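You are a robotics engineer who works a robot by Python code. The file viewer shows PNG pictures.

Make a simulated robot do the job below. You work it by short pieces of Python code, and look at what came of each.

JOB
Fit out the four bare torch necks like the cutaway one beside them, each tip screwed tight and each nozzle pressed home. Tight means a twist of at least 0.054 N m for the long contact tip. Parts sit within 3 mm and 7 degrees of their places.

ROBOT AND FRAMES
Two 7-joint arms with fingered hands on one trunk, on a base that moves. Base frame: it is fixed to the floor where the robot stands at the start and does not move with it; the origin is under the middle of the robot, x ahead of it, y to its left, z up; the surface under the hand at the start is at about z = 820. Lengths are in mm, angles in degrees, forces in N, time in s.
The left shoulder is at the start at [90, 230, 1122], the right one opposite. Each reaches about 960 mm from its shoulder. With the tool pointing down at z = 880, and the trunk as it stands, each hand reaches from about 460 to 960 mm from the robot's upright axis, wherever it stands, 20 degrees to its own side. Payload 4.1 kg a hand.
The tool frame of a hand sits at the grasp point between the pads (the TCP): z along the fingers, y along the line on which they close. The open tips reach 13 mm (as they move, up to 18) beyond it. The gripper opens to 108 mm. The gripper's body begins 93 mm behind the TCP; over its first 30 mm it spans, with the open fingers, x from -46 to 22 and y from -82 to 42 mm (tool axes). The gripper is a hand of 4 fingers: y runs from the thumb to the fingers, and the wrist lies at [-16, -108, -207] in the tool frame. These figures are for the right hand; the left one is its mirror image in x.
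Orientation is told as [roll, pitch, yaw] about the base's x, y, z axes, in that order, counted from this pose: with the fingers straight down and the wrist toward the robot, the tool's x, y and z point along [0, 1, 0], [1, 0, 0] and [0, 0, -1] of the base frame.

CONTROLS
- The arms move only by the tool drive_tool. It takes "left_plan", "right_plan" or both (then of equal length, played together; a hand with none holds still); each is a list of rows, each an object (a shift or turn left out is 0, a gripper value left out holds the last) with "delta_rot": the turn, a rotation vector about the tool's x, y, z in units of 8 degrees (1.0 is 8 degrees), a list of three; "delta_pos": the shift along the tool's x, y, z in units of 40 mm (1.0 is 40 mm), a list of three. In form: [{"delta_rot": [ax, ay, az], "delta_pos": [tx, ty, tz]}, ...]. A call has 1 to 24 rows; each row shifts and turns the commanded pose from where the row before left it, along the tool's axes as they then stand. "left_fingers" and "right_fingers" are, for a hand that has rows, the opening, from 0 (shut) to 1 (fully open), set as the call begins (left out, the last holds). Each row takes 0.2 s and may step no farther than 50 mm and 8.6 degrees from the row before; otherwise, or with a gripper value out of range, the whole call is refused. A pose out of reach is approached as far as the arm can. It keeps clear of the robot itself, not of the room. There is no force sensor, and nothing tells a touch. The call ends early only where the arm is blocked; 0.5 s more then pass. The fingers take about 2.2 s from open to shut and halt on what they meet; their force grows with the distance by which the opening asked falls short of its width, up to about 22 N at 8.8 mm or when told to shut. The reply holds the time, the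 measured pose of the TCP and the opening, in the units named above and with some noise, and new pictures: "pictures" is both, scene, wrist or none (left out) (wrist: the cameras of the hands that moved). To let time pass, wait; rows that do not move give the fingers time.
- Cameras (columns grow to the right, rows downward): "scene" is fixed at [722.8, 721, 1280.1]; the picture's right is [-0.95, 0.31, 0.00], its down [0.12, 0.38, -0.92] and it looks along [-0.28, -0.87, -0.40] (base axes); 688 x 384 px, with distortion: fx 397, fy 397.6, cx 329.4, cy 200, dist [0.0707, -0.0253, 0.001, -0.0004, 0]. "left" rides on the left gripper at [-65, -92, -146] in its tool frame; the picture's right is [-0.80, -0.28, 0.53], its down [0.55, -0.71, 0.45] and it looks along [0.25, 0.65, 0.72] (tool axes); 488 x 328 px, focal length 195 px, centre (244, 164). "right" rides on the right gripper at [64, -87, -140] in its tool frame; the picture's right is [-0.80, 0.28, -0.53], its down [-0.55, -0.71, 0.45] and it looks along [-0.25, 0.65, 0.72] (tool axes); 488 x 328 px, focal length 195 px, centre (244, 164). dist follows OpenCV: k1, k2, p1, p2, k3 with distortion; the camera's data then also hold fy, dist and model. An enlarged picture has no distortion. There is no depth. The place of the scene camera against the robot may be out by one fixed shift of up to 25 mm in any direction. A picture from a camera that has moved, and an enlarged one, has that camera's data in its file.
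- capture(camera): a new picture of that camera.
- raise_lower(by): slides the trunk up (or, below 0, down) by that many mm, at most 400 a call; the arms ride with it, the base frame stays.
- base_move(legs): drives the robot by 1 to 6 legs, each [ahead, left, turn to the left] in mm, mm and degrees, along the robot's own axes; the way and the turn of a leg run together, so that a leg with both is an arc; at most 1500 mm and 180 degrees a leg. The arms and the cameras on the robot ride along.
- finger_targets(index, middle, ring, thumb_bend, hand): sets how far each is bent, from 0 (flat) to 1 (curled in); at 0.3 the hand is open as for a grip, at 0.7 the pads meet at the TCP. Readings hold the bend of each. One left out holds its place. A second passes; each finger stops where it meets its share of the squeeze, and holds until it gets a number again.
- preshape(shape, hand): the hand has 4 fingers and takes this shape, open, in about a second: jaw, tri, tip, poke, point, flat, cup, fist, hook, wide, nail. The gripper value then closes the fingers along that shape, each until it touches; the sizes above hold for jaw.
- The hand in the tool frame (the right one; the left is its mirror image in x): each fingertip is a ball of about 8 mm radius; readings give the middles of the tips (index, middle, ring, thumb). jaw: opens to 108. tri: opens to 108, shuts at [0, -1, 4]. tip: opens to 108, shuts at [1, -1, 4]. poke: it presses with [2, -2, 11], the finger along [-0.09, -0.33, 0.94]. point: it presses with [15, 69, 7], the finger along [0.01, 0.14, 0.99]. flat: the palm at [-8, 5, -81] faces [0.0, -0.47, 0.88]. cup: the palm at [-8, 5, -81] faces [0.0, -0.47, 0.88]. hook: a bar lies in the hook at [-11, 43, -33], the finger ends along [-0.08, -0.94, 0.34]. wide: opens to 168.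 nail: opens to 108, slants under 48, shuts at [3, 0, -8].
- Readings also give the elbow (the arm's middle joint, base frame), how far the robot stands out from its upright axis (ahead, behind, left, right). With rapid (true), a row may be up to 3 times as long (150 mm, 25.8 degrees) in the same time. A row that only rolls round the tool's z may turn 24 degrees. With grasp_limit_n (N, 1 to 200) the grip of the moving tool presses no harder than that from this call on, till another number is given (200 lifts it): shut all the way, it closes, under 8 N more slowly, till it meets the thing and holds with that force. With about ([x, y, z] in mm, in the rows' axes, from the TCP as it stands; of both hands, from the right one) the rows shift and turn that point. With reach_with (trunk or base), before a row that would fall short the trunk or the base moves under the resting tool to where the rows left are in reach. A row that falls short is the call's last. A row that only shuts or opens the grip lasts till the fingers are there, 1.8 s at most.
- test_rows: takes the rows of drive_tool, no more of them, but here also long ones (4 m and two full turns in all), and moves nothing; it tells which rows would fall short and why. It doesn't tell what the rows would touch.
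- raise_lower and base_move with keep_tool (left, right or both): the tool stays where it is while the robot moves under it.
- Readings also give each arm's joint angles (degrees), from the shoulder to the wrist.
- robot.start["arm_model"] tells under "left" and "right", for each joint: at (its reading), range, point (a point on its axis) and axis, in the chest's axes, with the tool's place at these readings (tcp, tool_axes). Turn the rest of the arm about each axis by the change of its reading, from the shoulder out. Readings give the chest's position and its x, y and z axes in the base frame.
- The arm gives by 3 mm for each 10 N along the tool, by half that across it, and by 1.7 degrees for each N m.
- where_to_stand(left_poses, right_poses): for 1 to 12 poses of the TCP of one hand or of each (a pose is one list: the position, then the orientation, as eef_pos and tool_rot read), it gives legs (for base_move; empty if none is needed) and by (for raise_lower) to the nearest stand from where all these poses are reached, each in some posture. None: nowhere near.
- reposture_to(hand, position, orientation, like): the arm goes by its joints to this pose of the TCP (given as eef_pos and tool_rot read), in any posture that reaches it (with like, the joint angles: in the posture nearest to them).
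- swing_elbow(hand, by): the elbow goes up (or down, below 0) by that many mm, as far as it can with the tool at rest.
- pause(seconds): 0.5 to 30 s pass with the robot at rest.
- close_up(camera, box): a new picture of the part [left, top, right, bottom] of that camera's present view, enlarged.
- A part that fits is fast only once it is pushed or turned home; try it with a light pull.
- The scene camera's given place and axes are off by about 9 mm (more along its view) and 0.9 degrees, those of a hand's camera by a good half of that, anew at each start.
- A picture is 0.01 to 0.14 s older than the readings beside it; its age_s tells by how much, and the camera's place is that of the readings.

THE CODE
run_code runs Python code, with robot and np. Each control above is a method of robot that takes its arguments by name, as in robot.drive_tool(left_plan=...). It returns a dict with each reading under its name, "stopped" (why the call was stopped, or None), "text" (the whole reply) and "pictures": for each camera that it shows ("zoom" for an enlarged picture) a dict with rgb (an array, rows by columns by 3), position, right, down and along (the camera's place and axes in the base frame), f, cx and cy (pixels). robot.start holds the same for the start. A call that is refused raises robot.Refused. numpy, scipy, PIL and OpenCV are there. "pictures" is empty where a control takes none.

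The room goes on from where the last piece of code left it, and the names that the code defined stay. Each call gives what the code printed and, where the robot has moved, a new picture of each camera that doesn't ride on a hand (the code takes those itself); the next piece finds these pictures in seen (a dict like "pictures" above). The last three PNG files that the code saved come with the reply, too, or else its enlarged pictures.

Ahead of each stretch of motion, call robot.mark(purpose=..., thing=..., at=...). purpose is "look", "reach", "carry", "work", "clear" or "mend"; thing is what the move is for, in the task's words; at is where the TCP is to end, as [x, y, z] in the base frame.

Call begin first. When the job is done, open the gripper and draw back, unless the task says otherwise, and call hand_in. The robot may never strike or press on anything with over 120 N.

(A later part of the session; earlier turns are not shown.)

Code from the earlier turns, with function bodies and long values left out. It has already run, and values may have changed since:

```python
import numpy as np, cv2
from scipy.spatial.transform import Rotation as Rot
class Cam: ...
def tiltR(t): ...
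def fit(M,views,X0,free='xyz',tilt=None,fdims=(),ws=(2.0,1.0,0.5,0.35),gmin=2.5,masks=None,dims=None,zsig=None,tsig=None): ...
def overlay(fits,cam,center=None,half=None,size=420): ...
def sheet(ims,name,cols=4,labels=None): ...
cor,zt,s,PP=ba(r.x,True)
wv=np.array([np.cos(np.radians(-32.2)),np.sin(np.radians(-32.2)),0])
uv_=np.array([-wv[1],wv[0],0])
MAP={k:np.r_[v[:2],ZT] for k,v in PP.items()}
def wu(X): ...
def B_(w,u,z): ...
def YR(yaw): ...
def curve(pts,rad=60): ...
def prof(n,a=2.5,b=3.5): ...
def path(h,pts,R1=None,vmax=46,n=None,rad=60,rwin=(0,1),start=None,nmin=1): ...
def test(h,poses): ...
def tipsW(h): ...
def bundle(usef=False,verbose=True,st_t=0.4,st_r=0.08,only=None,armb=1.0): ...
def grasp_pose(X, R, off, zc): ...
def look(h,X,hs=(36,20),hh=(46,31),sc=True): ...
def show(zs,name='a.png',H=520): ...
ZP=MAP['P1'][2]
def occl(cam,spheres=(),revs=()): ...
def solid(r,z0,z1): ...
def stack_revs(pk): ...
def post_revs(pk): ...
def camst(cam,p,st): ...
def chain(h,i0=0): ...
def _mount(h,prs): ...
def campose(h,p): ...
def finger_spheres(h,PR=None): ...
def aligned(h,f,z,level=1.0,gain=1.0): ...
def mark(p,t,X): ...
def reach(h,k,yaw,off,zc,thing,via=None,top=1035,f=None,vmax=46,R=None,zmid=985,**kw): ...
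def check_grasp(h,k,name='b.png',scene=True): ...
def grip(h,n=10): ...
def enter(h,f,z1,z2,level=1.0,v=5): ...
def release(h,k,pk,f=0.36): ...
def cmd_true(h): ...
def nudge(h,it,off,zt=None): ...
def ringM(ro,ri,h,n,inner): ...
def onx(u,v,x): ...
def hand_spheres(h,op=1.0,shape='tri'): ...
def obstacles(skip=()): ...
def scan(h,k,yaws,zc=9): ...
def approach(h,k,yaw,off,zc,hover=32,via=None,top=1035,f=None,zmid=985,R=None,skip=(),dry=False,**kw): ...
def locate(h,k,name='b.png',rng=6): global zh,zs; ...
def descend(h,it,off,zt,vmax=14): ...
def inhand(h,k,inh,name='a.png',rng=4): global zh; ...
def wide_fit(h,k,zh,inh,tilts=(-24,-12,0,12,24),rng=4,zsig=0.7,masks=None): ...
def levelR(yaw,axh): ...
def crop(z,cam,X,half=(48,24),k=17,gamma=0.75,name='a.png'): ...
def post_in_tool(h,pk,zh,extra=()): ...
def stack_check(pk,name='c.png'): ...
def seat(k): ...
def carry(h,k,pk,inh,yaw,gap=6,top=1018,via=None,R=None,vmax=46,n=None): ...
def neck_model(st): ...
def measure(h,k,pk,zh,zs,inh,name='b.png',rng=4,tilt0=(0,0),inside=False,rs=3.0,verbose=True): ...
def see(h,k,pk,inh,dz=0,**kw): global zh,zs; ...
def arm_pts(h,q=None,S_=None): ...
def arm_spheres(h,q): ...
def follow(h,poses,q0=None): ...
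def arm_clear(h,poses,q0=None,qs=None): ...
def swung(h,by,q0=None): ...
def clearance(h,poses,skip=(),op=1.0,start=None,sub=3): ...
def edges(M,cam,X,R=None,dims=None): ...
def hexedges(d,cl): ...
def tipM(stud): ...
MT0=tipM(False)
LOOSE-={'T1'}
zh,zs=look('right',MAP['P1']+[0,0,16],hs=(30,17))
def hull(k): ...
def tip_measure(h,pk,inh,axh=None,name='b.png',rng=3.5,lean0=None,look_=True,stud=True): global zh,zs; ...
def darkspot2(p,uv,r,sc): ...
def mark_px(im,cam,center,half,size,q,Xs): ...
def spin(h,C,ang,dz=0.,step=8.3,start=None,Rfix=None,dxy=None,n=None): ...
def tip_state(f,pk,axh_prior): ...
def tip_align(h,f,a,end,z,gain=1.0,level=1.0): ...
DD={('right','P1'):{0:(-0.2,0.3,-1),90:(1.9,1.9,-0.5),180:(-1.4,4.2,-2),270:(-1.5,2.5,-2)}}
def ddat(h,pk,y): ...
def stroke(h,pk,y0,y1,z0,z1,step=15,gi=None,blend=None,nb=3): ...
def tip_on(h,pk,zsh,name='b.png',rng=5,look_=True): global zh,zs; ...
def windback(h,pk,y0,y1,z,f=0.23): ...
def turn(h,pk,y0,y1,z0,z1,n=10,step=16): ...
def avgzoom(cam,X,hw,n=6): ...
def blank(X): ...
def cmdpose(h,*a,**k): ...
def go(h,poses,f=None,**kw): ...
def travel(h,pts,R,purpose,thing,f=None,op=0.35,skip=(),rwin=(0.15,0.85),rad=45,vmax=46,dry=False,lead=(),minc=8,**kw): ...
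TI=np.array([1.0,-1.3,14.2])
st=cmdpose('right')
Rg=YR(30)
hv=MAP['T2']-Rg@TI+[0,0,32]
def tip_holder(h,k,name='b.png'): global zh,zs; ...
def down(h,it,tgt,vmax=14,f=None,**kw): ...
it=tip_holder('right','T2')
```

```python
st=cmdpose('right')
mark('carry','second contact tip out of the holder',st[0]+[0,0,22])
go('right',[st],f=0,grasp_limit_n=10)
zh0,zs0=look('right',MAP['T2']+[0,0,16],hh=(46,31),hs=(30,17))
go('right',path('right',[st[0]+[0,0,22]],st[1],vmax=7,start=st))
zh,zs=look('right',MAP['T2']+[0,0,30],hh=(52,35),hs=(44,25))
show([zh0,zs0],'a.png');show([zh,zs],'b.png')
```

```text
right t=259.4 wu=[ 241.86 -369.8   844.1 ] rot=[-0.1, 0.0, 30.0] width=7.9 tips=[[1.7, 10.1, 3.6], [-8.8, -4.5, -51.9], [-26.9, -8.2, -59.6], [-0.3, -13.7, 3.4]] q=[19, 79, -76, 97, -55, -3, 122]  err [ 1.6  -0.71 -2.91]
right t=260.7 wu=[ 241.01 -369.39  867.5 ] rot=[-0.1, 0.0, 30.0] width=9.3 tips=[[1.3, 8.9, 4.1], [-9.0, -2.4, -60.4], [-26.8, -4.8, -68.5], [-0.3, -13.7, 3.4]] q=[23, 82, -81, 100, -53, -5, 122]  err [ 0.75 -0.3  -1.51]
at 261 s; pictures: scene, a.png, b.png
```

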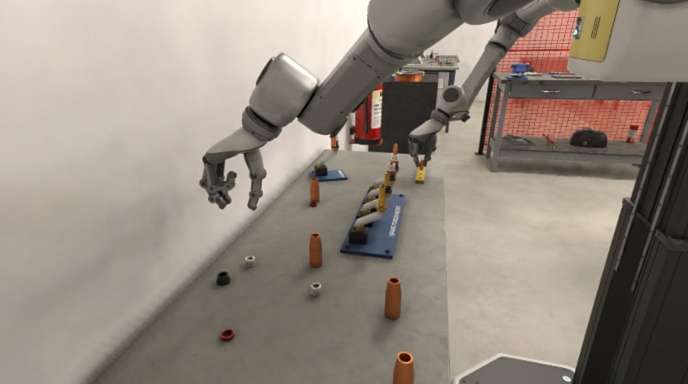

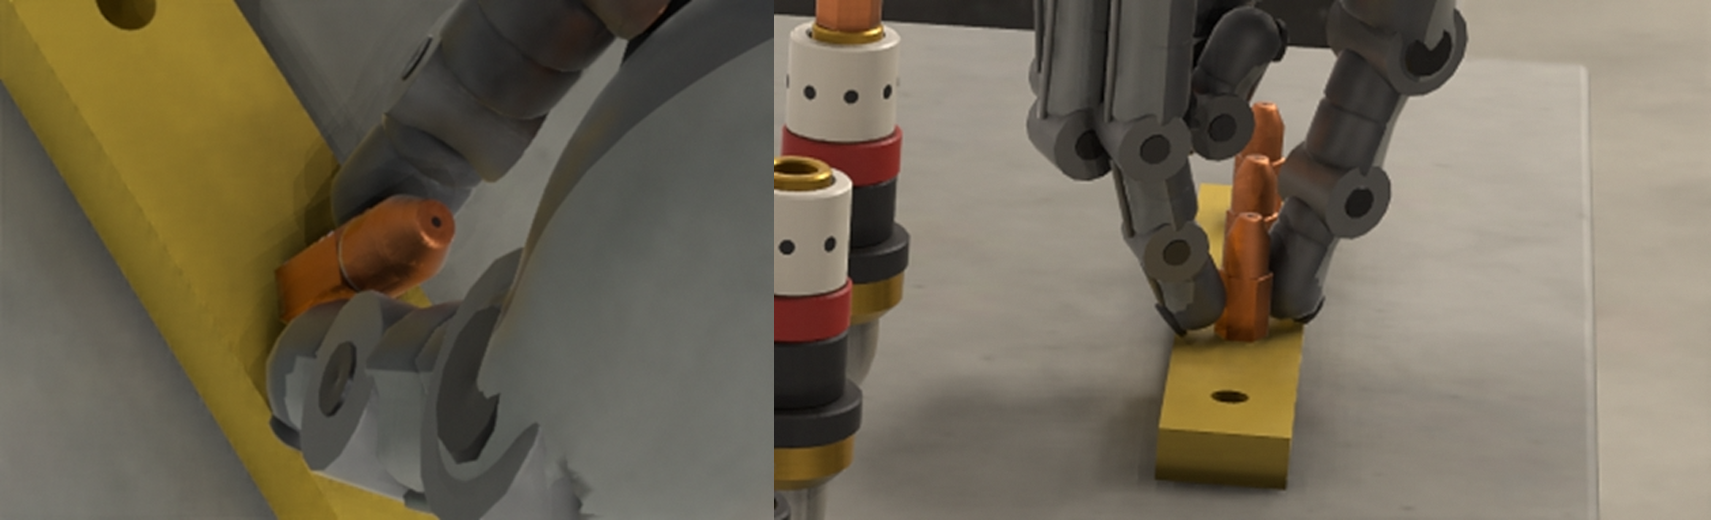

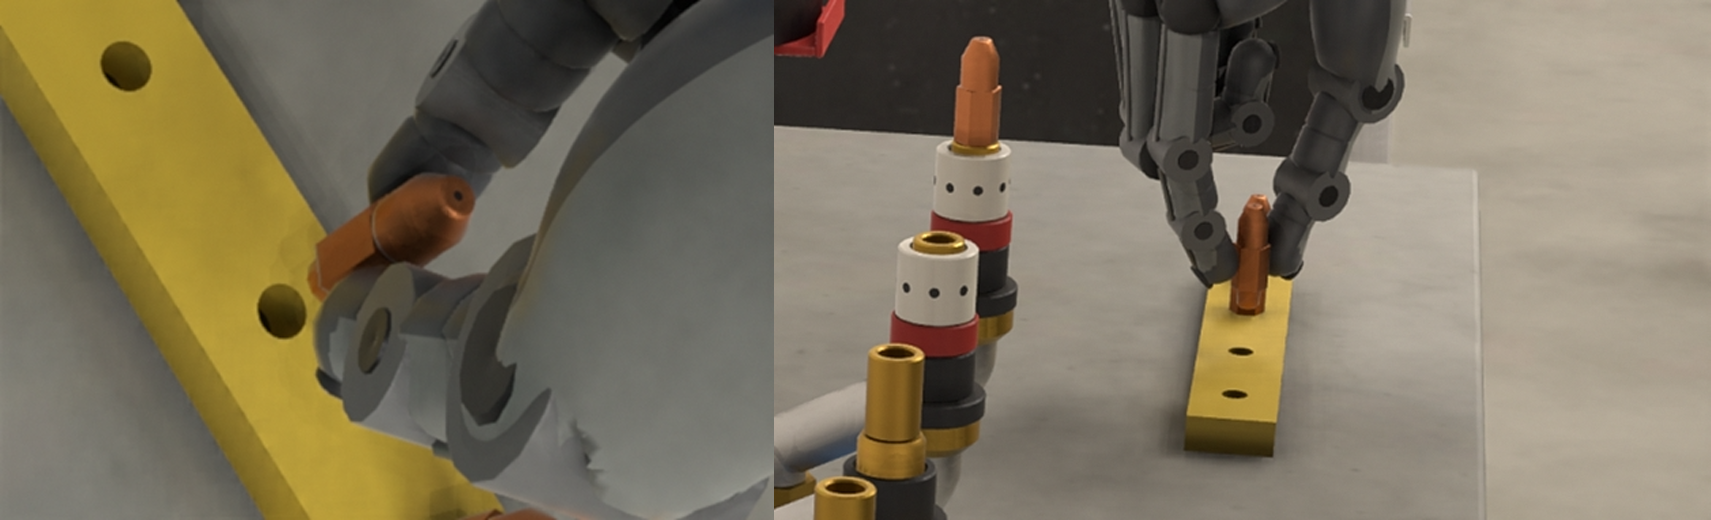

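```python
def tip_inhand(h,zh,inh,name='c.png',tilt=(0,0)):
    P,R=campose(h,zh);R2=YR(30);Q=R2@R.T;P2=np.array([0,0,900.])
    p={k:v for k,v in zh.items()};p['position']=P2+Q@(np.array(zh['position'])-P)
    for k in ('right','down','along'): p[k]=Q@np.array(zh[k])
    ch=Cam(p,cor[h]);m=occl(ch,finger_spheres(h,(P2,R2)));X0=P2+R2@inh;H=28
    sc=ch.scale(X0+[0,0,H]);q=darkspot2(zh,ch.proj(X0+[0,0,H]),4*sc,sc);X=ch.onz(*q,X0[2]+H)-[0,0,H]
    f=fit(MT0,[ch],X,free='xyzt',ws=(0.8,0.5,0.35,0.3),masks=[m],gmin=1.8,zsig=0.1,tilt=tilt,tsig=2.0)
    im=mark_px(overlay([f],ch,center=X+[0,0,14],half=26,size=600),ch,X+[0,0,14],26,600,q,f['X'])
    a=R2.T@tiltR(f['tilt'])[:,2];i_=R2.T@(f['X']-P2)
    print(' in hand',i_,'lean (x,y) deg',np.degrees(a[:2]),'top',i_+a*H,f['n'],round(f['rms'],2))
    return i_,a,im
i0,a0,im0=tip_inhand('right',zh0,np.array([0.5,-2,13.5]))
inh,axh,im1=tip_inhand('right',zh,np.array([0.5,-2,13.5]))
sheet([im0,im1],'a.png')
LOOSE-={'T2'}
DD[('right','P2')]=dict(DD[('right','P1')])
st=cmdpose('right');R180=YR(180);hv=MAP['P2']+[0,0,7+12]-R180@inh
def turnpath(h,pts,y0,y1,vmax=46,rad=60,rwin=(0.1,0.95),start=None,Rend=None,step=8.3):
    """like path, but with the yaw run from y0 to y1 (may exceed 180)"""
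    P,R=start or cmdpose(h);C,s=curve([P]+list(pts),rad);n=2
    while True:
        f=prof(n);fr=np.clip((np.arange(1,n+1)/n-rwin[0])/(rwin[1]-rwin[0]),0,1)
        if np.diff(np.r_[0,f]).max()*s[-1]<=vmax and np.diff(np.r_[0,fr]).max()*abs(y1-y0)<=step: break
        n+=1
    r0=Rot.from_matrix(YR(y0).T@R).as_rotvec();r1=np.zeros(3) if Rend is None else Rot.from_matrix(YR(y1).T@Rend).as_rotvec()
    return [(np.array([np.interp(t*s[-1],s,C[:,j]) for j in range(3)]),YR(y0+(y1-y0)*u)@Rot.from_rotvec(r0*(1-u)+r1*u).as_matrix()) for t,u in zip(f,fr)]
pts=[st[0]+[0,0,120],B_(255,-200,1062),hv+[0,0,55],hv]
pp=turnpath('right',pts,30,180,rwin=(0.03,0.97))
print(len(pp),test('right',pp)[:40],clearance('right',pp,op=0.12,start=st))
```

```text
in hand [ 1.68 -2.44 13.5 ] lean (x,y) deg [0.75 0.14] top [  2.05  -2.37 -14.5 ] [92] 0.1
 in hand [ 1.79 -1.98 13.47] lean (x,y) deg [1.84 0.9 ] top [  2.69  -1.54 -14.52] [99] 0.1
20 every row is in reach
right fingertips a [('P2', (20.0, 34)), ('T3', (21.2, 34)), ('P1', (43.7, 34)), ('T4', (60.9, 37)), ('arm:wall', (153.4, 0))]
at 261 s; pictures: scene, a.png
```

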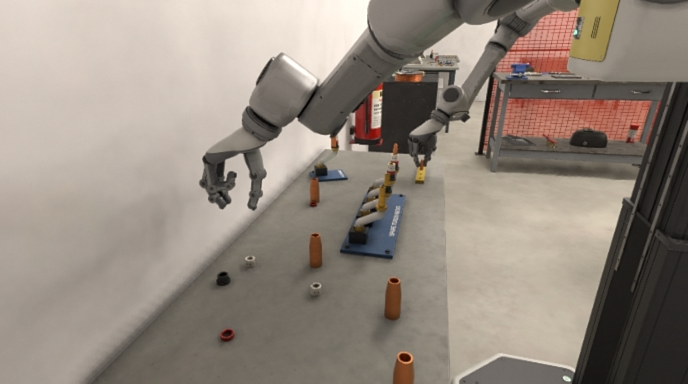

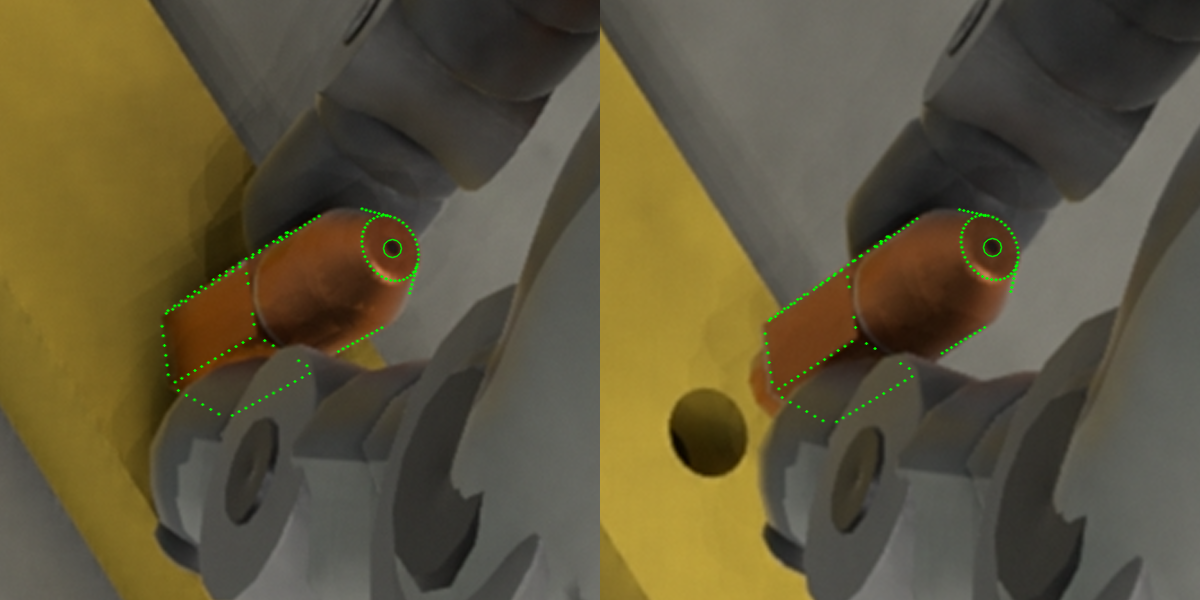

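```python
mark('carry','second contact tip to the second neck',pp[-1][0])
go('right',pp)
axh=np.array([np.radians(1.2),np.radians(0.8),-1]);axh/=np.linalg.norm(axh)
fD=tip_measure('right','P2',inh,axh=axh);a,end,axh2=tip_state(fD,'P2',axh)
i1,a1,im1=tip_inhand('right',zh,fD['toph']-axh2*28);print(np.degrees(axh2[:2]))
```

```text
right t=265.8 wu=[ 303.17  -23.34 1003.8 ] rot=[0.1, -0.2, 179.9] width=3.4 tips=[[1.1, 8.4, 5.1], [-8.7, -2.6, -60.3], [-28.1, -5.3, -68.6], [0.1, -11.9, 3.5]] q=[65, 30, -76, 76, -76, 97, 56]  err [-0.7  -0.11 -0.48]
 top-post [-1.28 -5.06 48.23] scene lean w -0.33 n [52] rms 0.14 gap 2.1 neck [-1.23  4.27 -2.76] [369] 0.17 top in hand [  5.55  -3.09 -14.46]
 axis lean (w,u) [-0.29 -1.15] stud end - post [-1.1  -4.36 13.23]
 in hand [ 4.77 -3.6  13.52] lean (x,y) deg [1.73 5.06] top [  5.62  -1.13 -14.36] [98] 0.12
[1.15 0.29]
at 266 s; pictures: scene, b.png
```

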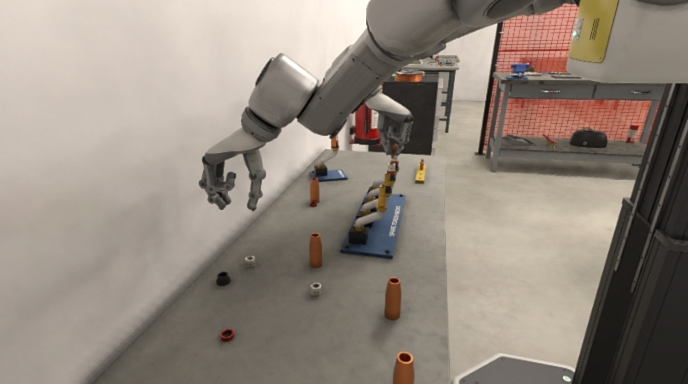

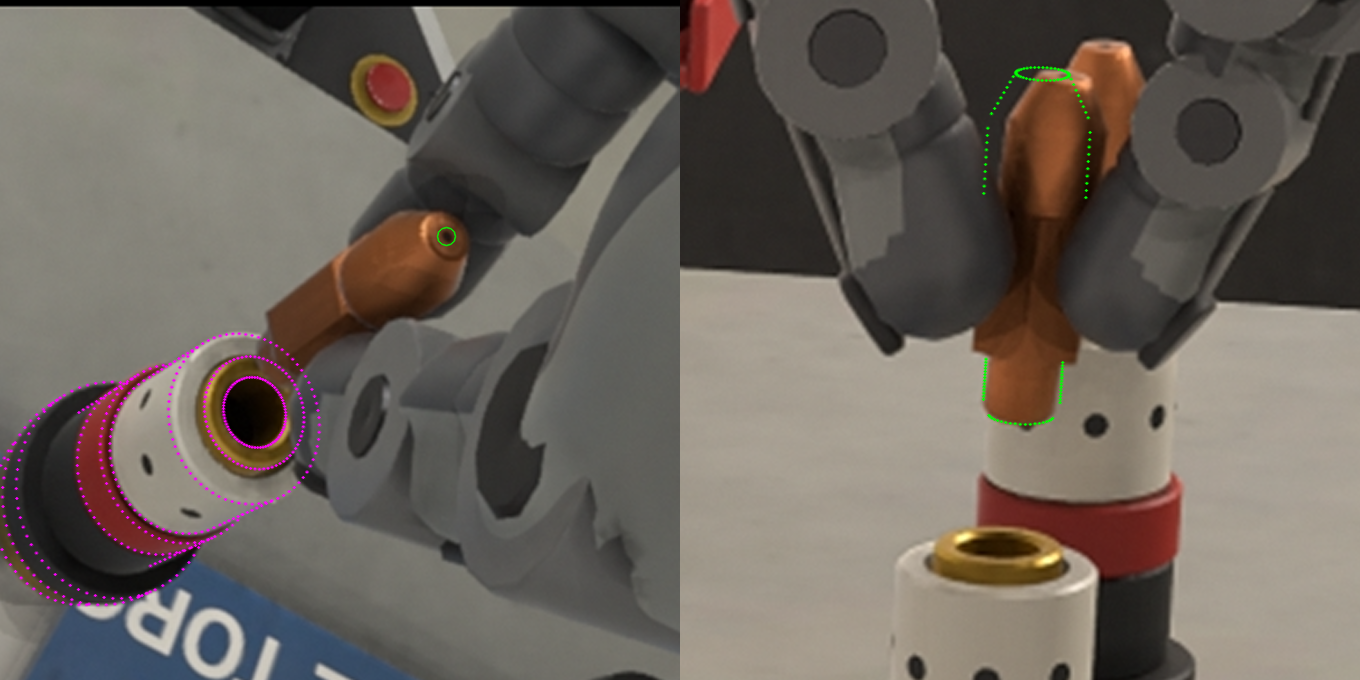

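```python
axh=a1.copy()
fD=tip_measure('right','P2',i1,axh=axh,look_=False);a,end,axh2=tip_state(fD,'P2',axh)
i1,a1,im1=tip_inhand('right',zh,fD['toph']-axh2*28);print(np.degrees(axh2[:2]));sheet([im1],'c.png')
```

```text
top-post [-3.44 -4.87 47.72] scene lean w -4.93 n [93] rms 0.09 gap 0.4 neck [-1.34  4.37 -3.09] [345] 0.18 top in hand [  5.25  -0.81 -13.62]
 axis lean (w,u) [-4.86 -1.72] stud end - post [-0.47 -3.82 12.86]
 in hand [ 4.45 -3.05 14.24] lean (x,y) deg [1.78 4.84] top [  5.31  -0.68 -13.65] [96] 0.13
[1.72 4.86]
at 266 s; pictures: b.png, c.png
```

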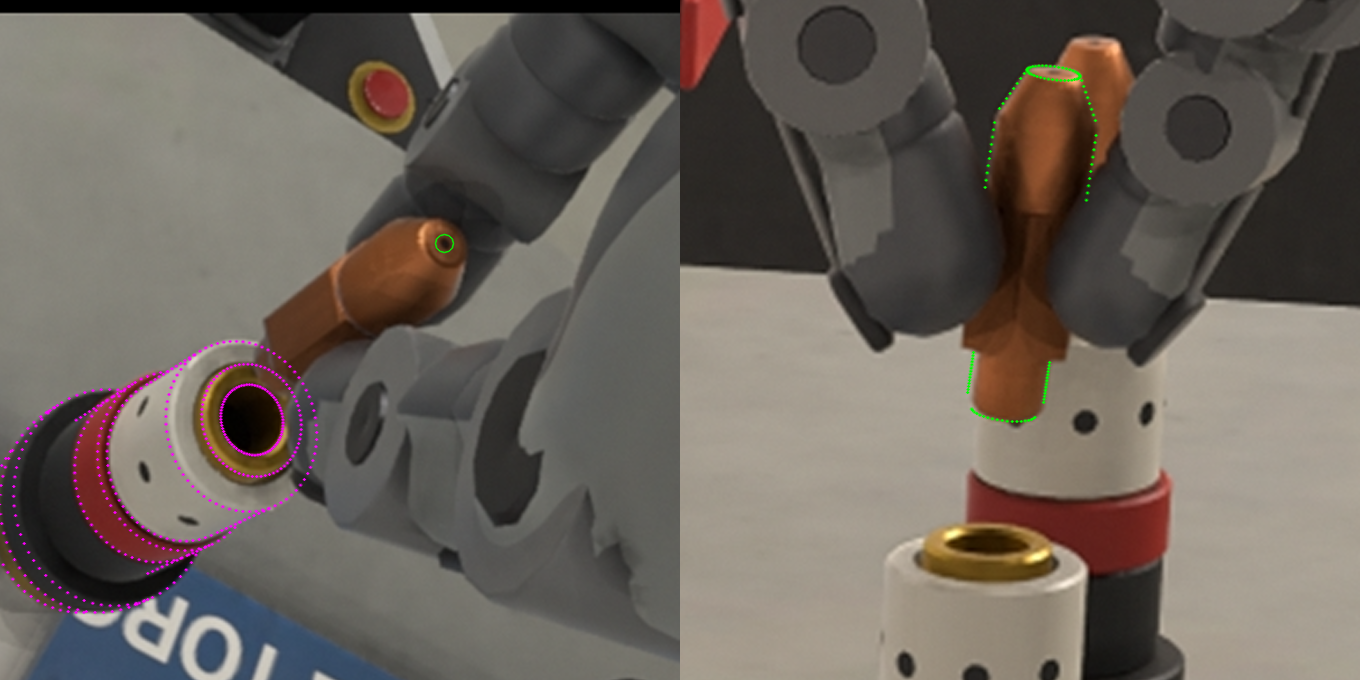

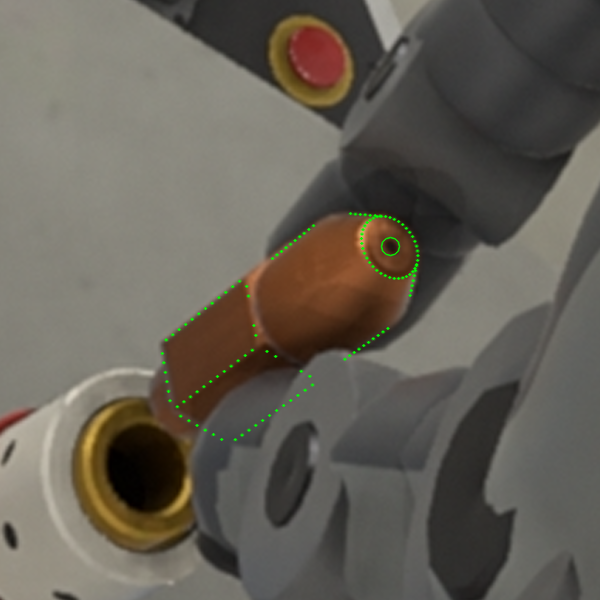

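```python
def tip_look(h,pk,inh,axh,stud=True):
    global zh,zs
    Pc,Rc=cmdpose(h)
    zh,zs=look(h,(Pc+Rc@inh+[0,0,10]+MAP[pk])/2+[0,0,-2],hh=(58,39),hs=(30,17))
    i1,a1,im=tip_inhand(h,zh,inh)
    f=tip_measure(h,pk,i1,axh=a1,look_=False,stud=stud)
    i1,a1,im=tip_inhand(h,zh,f['toph']-a1*28)
    a,end,axh2=tip_state(f,pk,a1)
    return f,a,end,axh2,f['toph']-axh2*28
t,R=tip_align('right',fD,a,end,1.8,gain=0.9)
mark('carry','second contact tip into the second neck',t)
go('right',path('right',[t],R,vmax=8,start=cmdpose('right')),f=0,grasp_limit_n=3)
fD,a,end,axh,inh=tip_look('right','P2',i1,a1)
```

```text
right t=266.7 wu=[304.28 -20.04 993.9 ] rot=[1.7, -4.7, 179.9] width=2.5 tips=[[0.4, 7.6, 3.4], [-9.0, -3.8, -57.7], [-28.0, -5.4, -67.7], [0.0, -11.5, 4.9]] q=[65, 27, -77, 69, -74, 101, 54]  err [-1.82 -0.89  0.57]
 in hand [ 4.51 -2.49 14.23] lean (x,y) deg [1.89 1.33] top [  5.43  -1.84 -13.74] [91] 0.14
 top-post [ 0.75 -1.94 36.02] scene lean w 2.72 n [106] rms 0.11 gap 0.41 neck [ 0.25  4.11 -1.5 ] [285] 0.15 top in hand [  5.29  -1.78 -13.41]
 in hand [ 4.56 -2.23 14.57] lean (x,y) deg [1.38 1.29] top [  5.24  -1.6  -13.41] [97] 0.14
 axis lean (w,u) [2.68 0.24] stud end - post [-0.88 -2.09  1.06]
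at 267 s; pictures: scene, b.png
```

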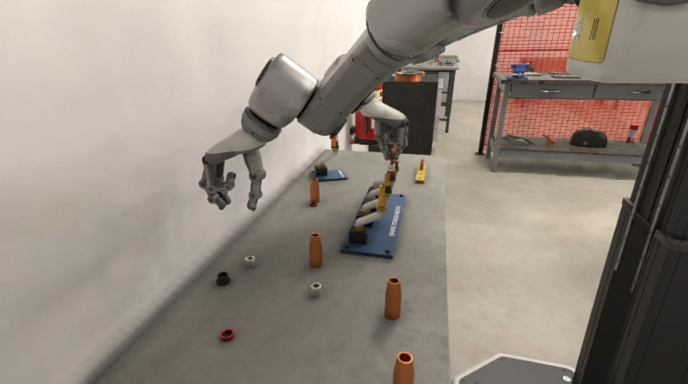

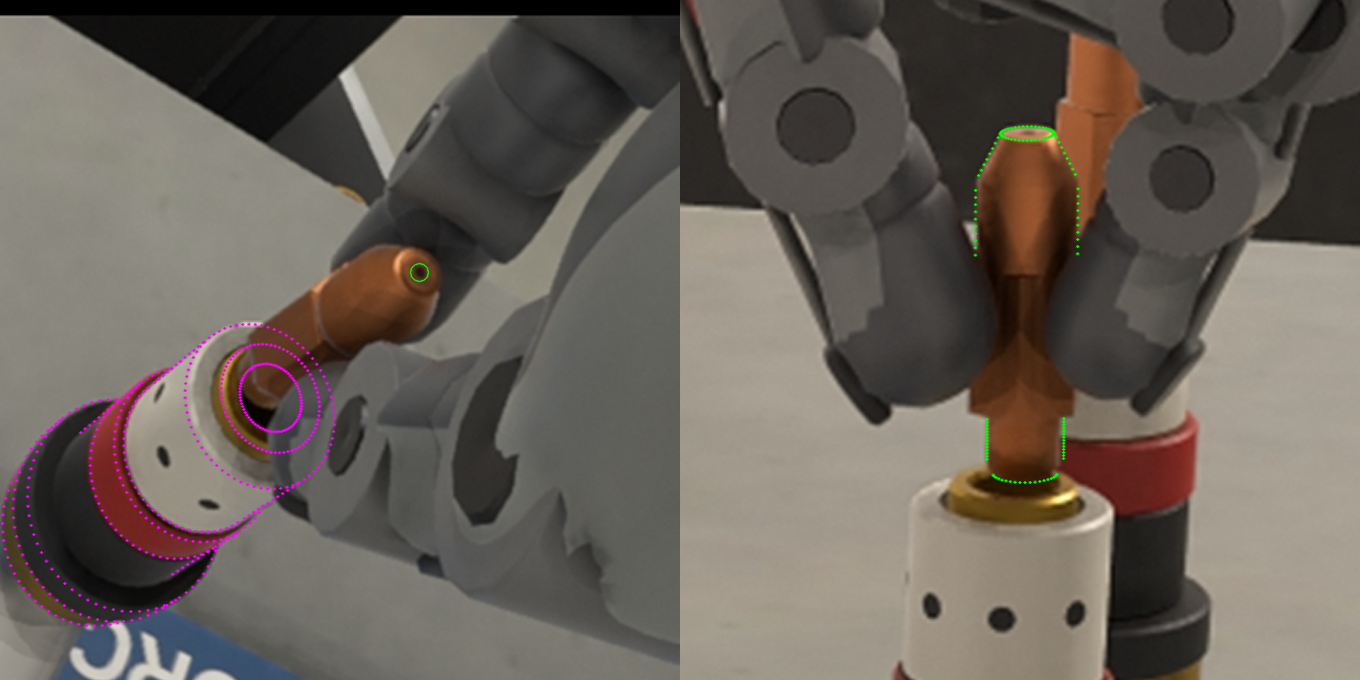

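```python
t,R=tip_align('right',fD,a,end,1.2,gain=0.9,level=0.9)
mark('carry','second contact tip into the second neck',t)
go('right',path('right',[t],R,vmax=8,start=cmdpose('right')))
fD,a,end,axh,inh=tip_look('right','P2',inh,axh)
```

```text
right t=267.4 wu=[304.1  -17.32 993.  ] rot=[1.2, -2.2, 179.9] width=3.0 tips=[[0.4, 7.6, 3.4], [-8.8, -3.3, -57.9], [-27.9, -6.2, -66.2], [0.0, -11.5, 4.9]] q=[65, 28, -76, 71, -75, 99, 55]  err [-1.89  0.04 -0.42]
 in hand [ 4.94 -2.88 14.55] lean (x,y) deg [0.64 2.7 ] top [  5.26  -1.56 -13.42] [101] 0.14
 top-post [-0.23  1.   36.53] scene lean w 0.81 n [105] rms 0.09 gap 0.26 neck [-0.18  4.37 -1.55] [319] 0.14 top in hand [  5.45  -1.89 -13.79]
 in hand [ 5.06 -3.09 14.18] lean (x,y) deg [0.75 2.62] top [  5.42  -1.8  -13.79] [102] 0.14
 axis lean (w,u) [0.75 0.85] stud end - post [-0.69  0.48  1.54]
at 267 s; pictures: scene, b.png
```

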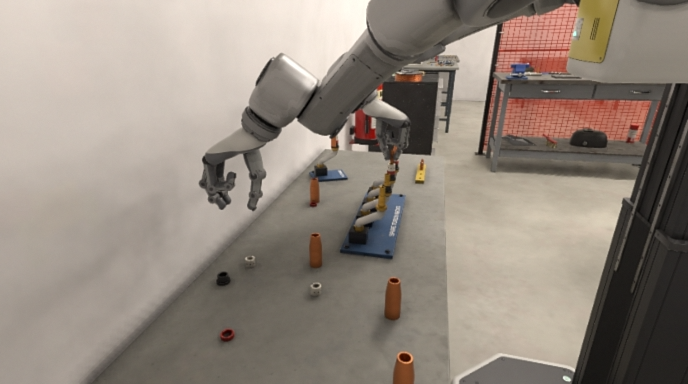

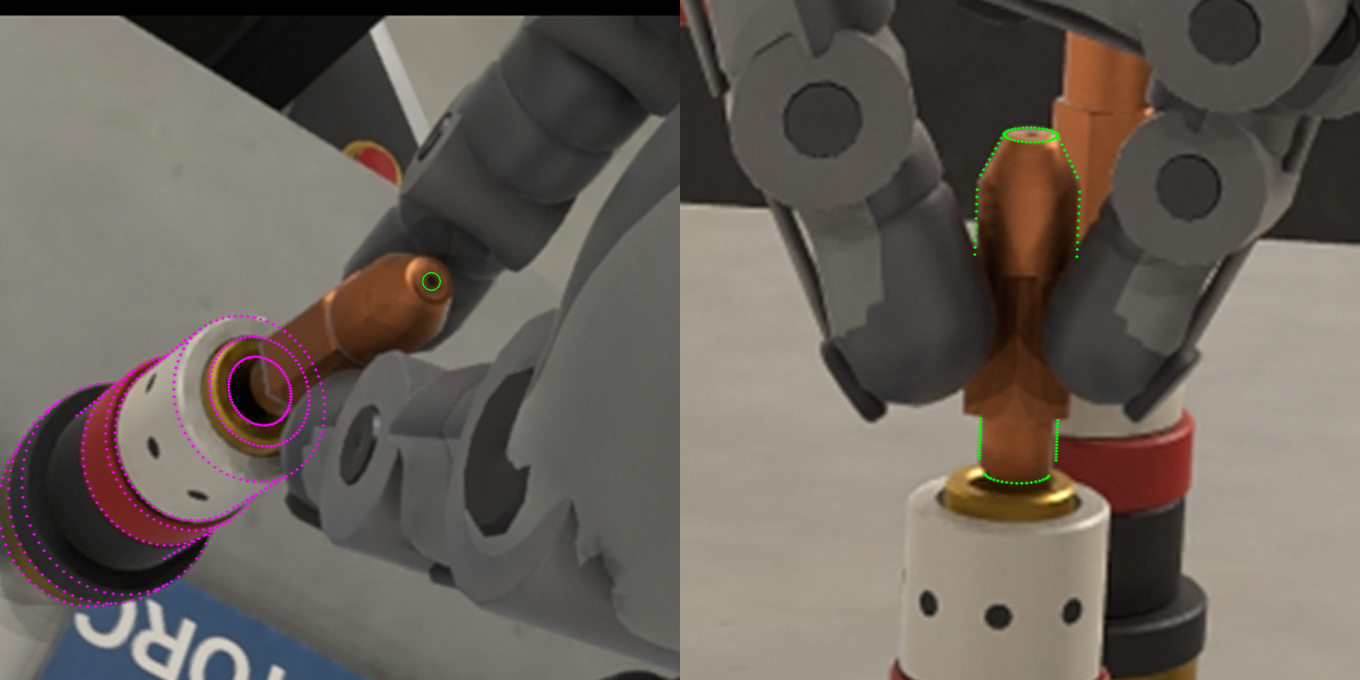

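```python
t1,R=tip_align('right',fD,a,end,0.6,gain=0.8,level=0.7)
t2=t1+[0,0,-2.6]
mark('carry','second contact tip into the second neck',t2)
go('right',[(t1,R),((t1+t2)/2,R),(t2,R)])
fD,a,end,axh,inh=tip_look('right','P2',inh,axh,stud=False)
```

```text
right t=268.5 wu=[305.88 -17.14 990.3 ] rot=[1.1, -2.0, 179.9] width=3.3 tips=[[0.4, 7.6, 3.4], [-8.8, -3.3, -57.9], [-27.9, -6.2, -66.2], [0.9, -10.6, 2.9]] q=[65, 28, -77, 71, -76, 98, 54]  err [-0.46  0.82  0.38]
 in hand [ 6.46 -1.82 14.2 ] lean (x,y) deg [-0.19  2.2 ] top [  6.37  -0.75 -13.78] [125] 0.13
 top-post [ 0.06 -0.27 33.64] scene lean w -0.21 n [61] rms 0.1 gap 0.26 neck [-0.21  3.55 -1.66] [290] 0.16 top in hand [  6.65  -0.88 -13.93]
 in hand [ 6.52 -1.93 14.05] lean (x,y) deg [-0.17  2.23] top [  6.43  -0.84 -13.92] [125] 0.13
 axis lean (w,u) [-0.19  1.09] stud end - post [ 0.18 -0.93 -1.35]
at 269 s; pictures: scene, b.png
```

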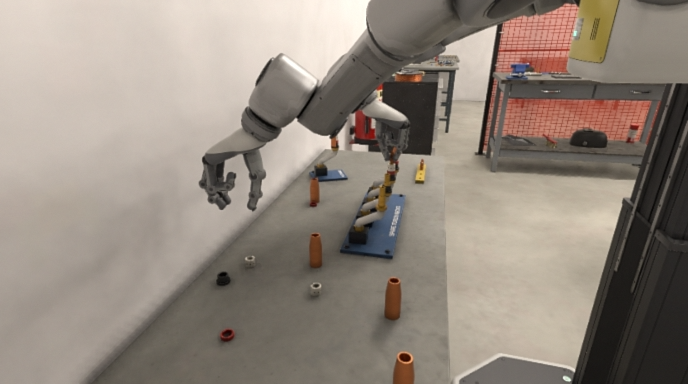

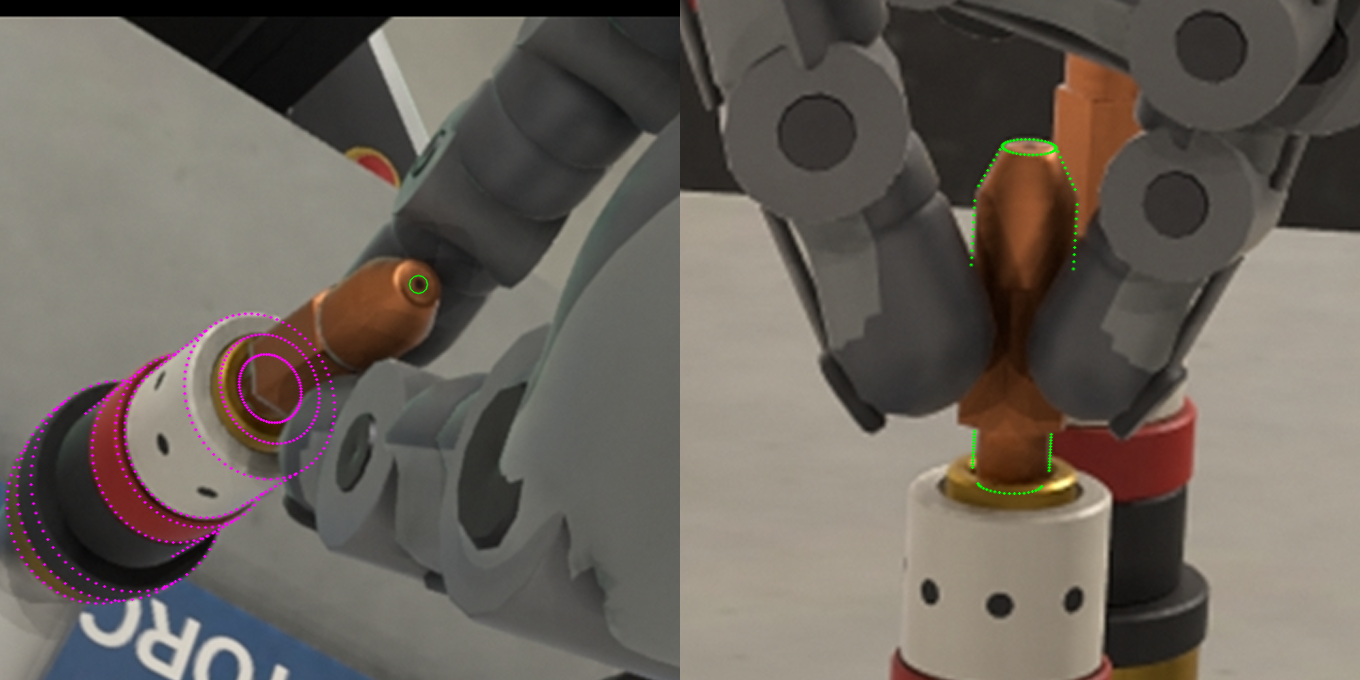

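```python
Pc,Rc=cmdpose('right');C=Pc+Rc@inh
pp=spin('right',C,-90,dz=-0.3,dxy=1.0*wv-1.0*uv_)
pp=[(p+r@np.array([1.5,0,0])*min(1,(i+1)/5),r) for i,(p,r) in enumerate(pp)]
mark('work','screw the contact tip into the second neck',pp[-1][0])
go('right',pp,f=0,grasp_limit_n=4)
g=tip_on('right','P2',5.3)
```

```text
right t=271.6 wu=[315.03 -24.73 989.  ] rot=[0.7, -2.0, 90.1] width=3.3 tips=[[0.4, 7.6, 3.4], [-9.2, -3.4, -58.6], [-28.5, -5.9, -67.0], [-0.1, -9.9, 3.6]] q=[50, 49, -66, 97, -86, 49, 133]  err [ 0.79 -0.25 -0.64]
 shoulder over neck 4.26 shoulder in tool [ 7.32 -1.4  12.92] dd [ 0.87 -0.42  0.73] neck rms 0.16 [262] res [-0.08 -0.13]
at 272 s; pictures: scene, b.png
```

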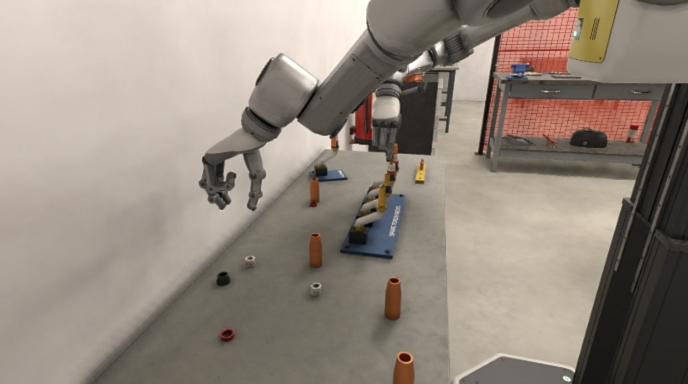

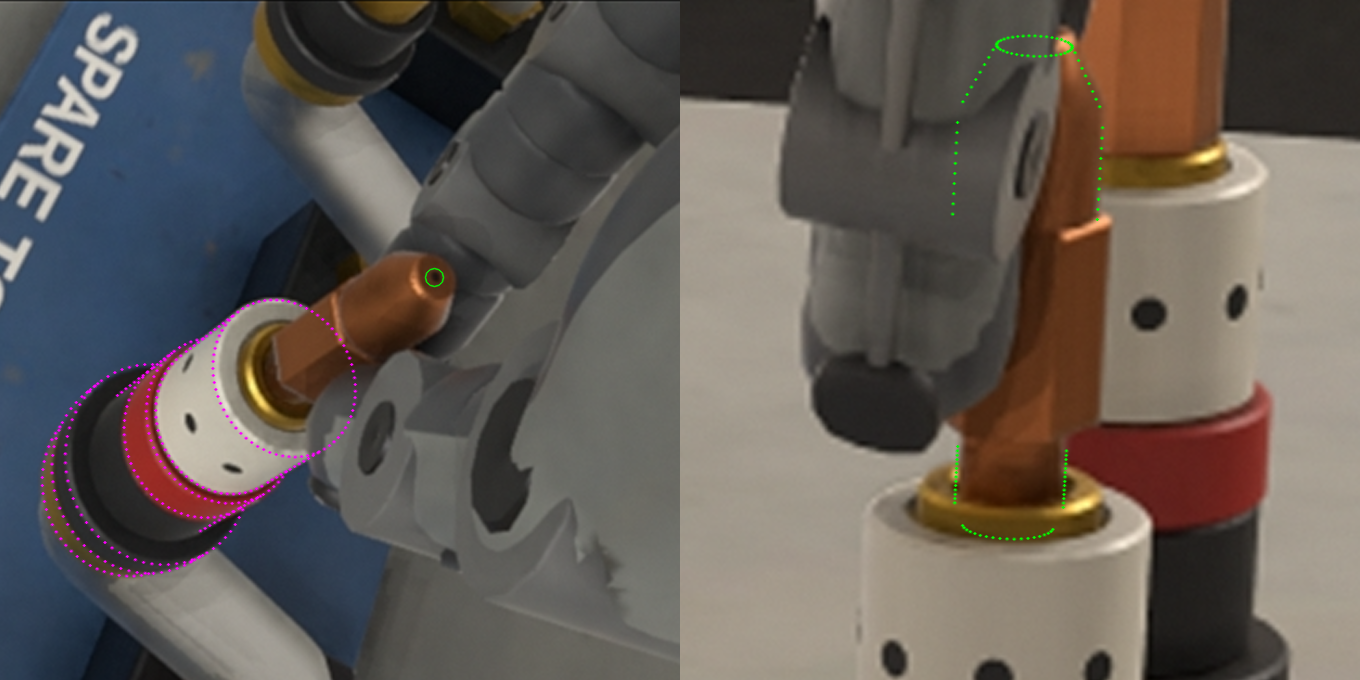

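```python
print([(j['range']) for j in robot.start['arm_model']['right']['joints']] if 'joints' in robot.start['arm_model']['right'] else robot.start['arm_model']['right'])
DD[('right','P2')]={-45:(0.5,-0.8,-0.8),0:(0,-0.5,-0.3),90:(0.9,0.2,0),180:(-0.2,3.5,-1.6),280:(-0.6,0.7,-1.8)}
GI=np.array([0.5,-1.3,14.4])
st=cmdpose('right')
for y1 in (-45,-60,-75):
    pp=stroke('right','P2',90,y1,5,4.6,step=15,blend=st);print(y1,test('right',pp)[:150].replace('\n',' | '),clearance('right',pp,op=0.2,start=st,skip=('P2','P2n'))[:3])
for y1 in (270,285,300):
    pp=stroke('right','P2',90,y1,5,4.6,step=15,blend=st);print(y1,test('right',pp)[:150].replace('\n',' | '),clearance('right',pp,op=0.2,start=st,skip=('P2','P2n'))[:3])
```

```text
{'at': [-15.52, 85.6, 72.82, 124.6, 102.71, -106.97, 29.83], 'range': [[-66.0, 170.0], [-23.0, 147.0], [-147.0, 147.0], [2.0, 144.0], [-164.0, 164.0], [-115.0, 115.0], [-172.0, 172.0]], 'point': [[67.0, -163.5, 0.8], [61.2, -236.9, 1.7], [49.9, -351.0, -5.5], [40.0, -620.5, 4.6], [97.9, -597.7, 95.6], [232.3, -546.9, 280.0], [265.6, -547.0, 236.2]], 'axis': [[-0.0008, -0.9548, 0.2974], [-0.9642, 0.0796, 0.2529], [-0.0983, -0.9932, -0.0623], [-0.8485, 0.0509, 0.5267], [0.4838, 0.4779, 0.7332], [0.3959, -0.8667, 0.3037], [0.6053, -0.0024, -0.796]], 'slides': [False, False, False, False, False, False, False], 'tcp': [341.4, -531.3, 73.5], 'tool_axes': [[0.0001, 1.0, -0.003], [1.0, -0.0001, 0.0044], [0.0044, -0.003, -1.0]]}
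-45 every row is in reach | right fingertips at the last pose, as now bent (base frame): [[248.0, -194.0, 985.0], [236.0, -186.0, 1048.0], [217.0, -187.0, 1 [('P1', (27.9, 41)), ('P3', (47.1, 15)), ('P2n', (58.1, 34))]
-60 every row is in reach | right fingertips at the last pose, as now bent (base frame): [[246.0, -195.0, 985.0], [236.0, -184.0, 1048.0], [217.0, -180.0, 1 [('P1', (27.9, 41)), ('P3', (47.1, 15)), ('P2n', (58.1, 34))]
-75 right hand would fall short: row 12, 13 (row 12: joint 6, 7 at its end (1 is at the shoulder); short by 3.0 mm and 6.0 degrees; another posture of the [('P1', (26.1, 17)), ('P3', (47.1, 15)), ('P2n', (58.1, 34))]
270 every row is in reach | right fingertips at the last pose, as now bent (base frame): [[241.0, -192.0, 984.0], [238.0, -177.0, 1047.0], [224.0, -164.0, 1 [('P1', (28.7, 41)), ('P3', (41.4, 15)), ('P2n', (57.7, 34))]
285 every row is in reach | right fingertips at the last pose, as now bent (base frame): [[243.0, -193.0, 984.0], [237.0, -179.0, 1047.0], [219.0, -171.0, 1 [('P1', (27.0, 19)), ('P3', (41.4, 15)), ('P2n', (57.7, 34))]
300 every row is in reach | right fingertips at the last pose, as now bent (base frame): [[245.0, -193.0, 984.0], [236.0, -182.0, 1047.0], [217.0, -178.0, 1 [('P1', (27.0, 19)), ('P3', (41.4, 15)), ('P2n', (57.7, 34))]
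at 272 s; pictures: scene
```

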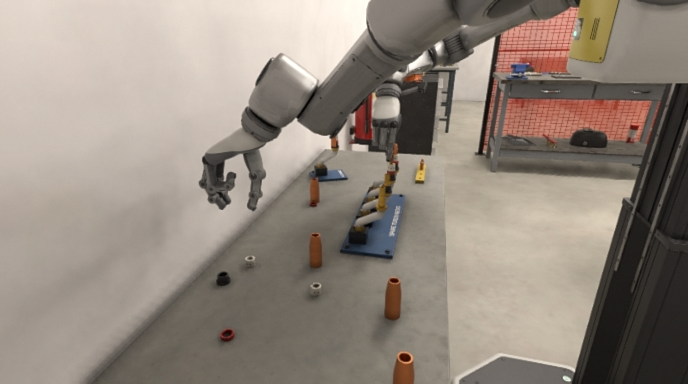

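```python
def at(h,pk,y,z): return (MAP[pk]+ddat(h,pk,y)+[0,0,z]-YR(y)@GI,YR(y))
DD[('right','P2')][90]=(0.9,-0.2,0.2)
st=cmdpose('right');p1=at('right','P2',92,5.0)
mark('work','screw the contact tip into the second neck',p1[0])
go('right',[st,((st[0]+p1[0])/2,p1[1]),p1],f=0.2)
g=tip_on('right','P2',5.0)
```

```text
right t=273.4 wu=[307.9  -23.91 989.7 ] rot=[-0.1, -0.2, 92.1] width=21.4 tips=[[0.0, 19.1, 4.8], [-9.5, -5.7, -53.2], [-27.0, -8.0, -59.1], [-0.4, -20.1, 3.1]] q=[51, 49, -68, 98, -88, 50, 134]  err [ 0.72 -0.09 -1.68]
 shoulder over neck 4.35 shoulder in tool [ 0.49 -0.18 12.9 ] dd [0.85 1.   2.31] neck rms 0.16 [233] res [-0.09 -0.16]
at 273 s; pictures: scene, b.png
```

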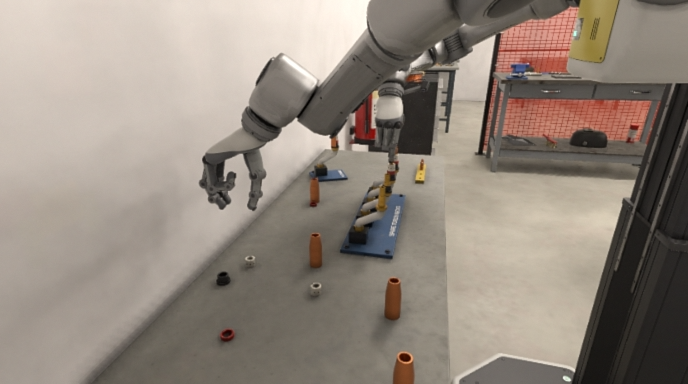

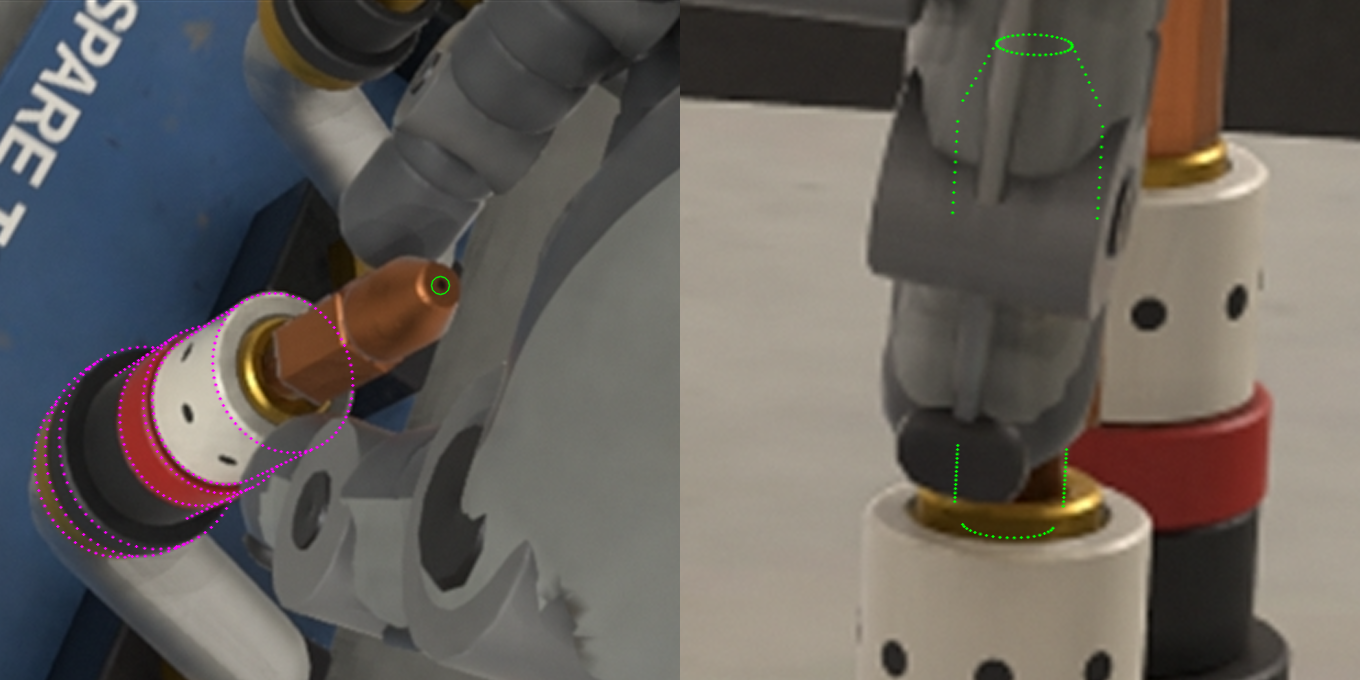

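```python
GI=np.array([0.2,-1.0,14.4]);DD[('right','P2')][90]=(0.9,0.5,0.8)
turn('right','P2',92,-50,5.1,4.6,n=7,step=15)
g=tip_on('right','P2',4.6)
```

```text
right t=278.8 wu=[305.92 -27.16 989.2 ] rot=[0.0, 0.2, -49.7] width=4.5 tips=[[1.9, 8.9, 5.0], [-9.1, -3.3, -63.1], [-28.1, -3.3, -71.1], [0.4, -11.9, 3.6]] q=[73, 29, -101, 124, 52, -108, 165]  err [-0.91 -0.45 -0.82]
 shoulder over neck 5.26 shoulder in tool [ 0.96 -1.71 13.09] dd [ 0.63  0.23 -0.15] neck rms 0.12 [259] res [-0. -0.]
at 279 s; pictures: scene, b.png
```

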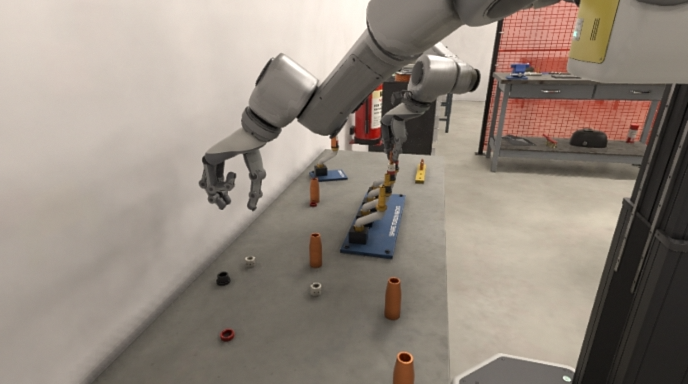

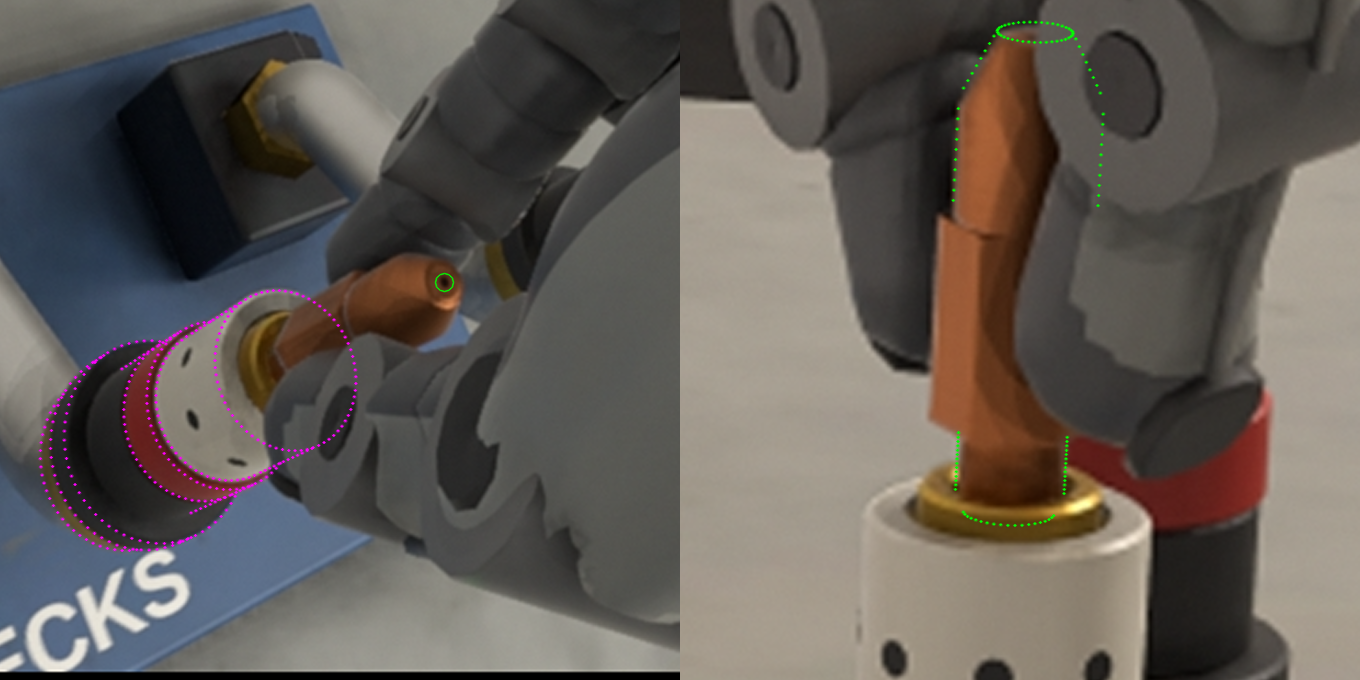

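```python
DD[('right','P2')][-45]=(0.6,-0.2,-0.3)
windback('right','P2',-50,285,4.8,f=0.22)
g=tip_on('right','P2',4.8)
```

```text
right t=284.0 wu=[305.3  -25.42 990.2 ] rot=[-0.1, 0.1, -74.9] width=21.6 tips=[[0.6, 19.9, 5.5], [-8.8, -3.5, -51.1], [-27.7, -7.9, -59.9], [-1.5, -21.4, 4.3]] q=[105, 12, -127, 94, -84, 71, -11]  err [-0.01 -0.09  0.98]
 shoulder over neck 5.43 shoulder in tool [-0.62 -0.63 14.27] dd [-1.3   0.13 -2.3 ] neck rms 0.13 [230] res [-0. -0.]
at 284 s; pictures: scene, b.png
```

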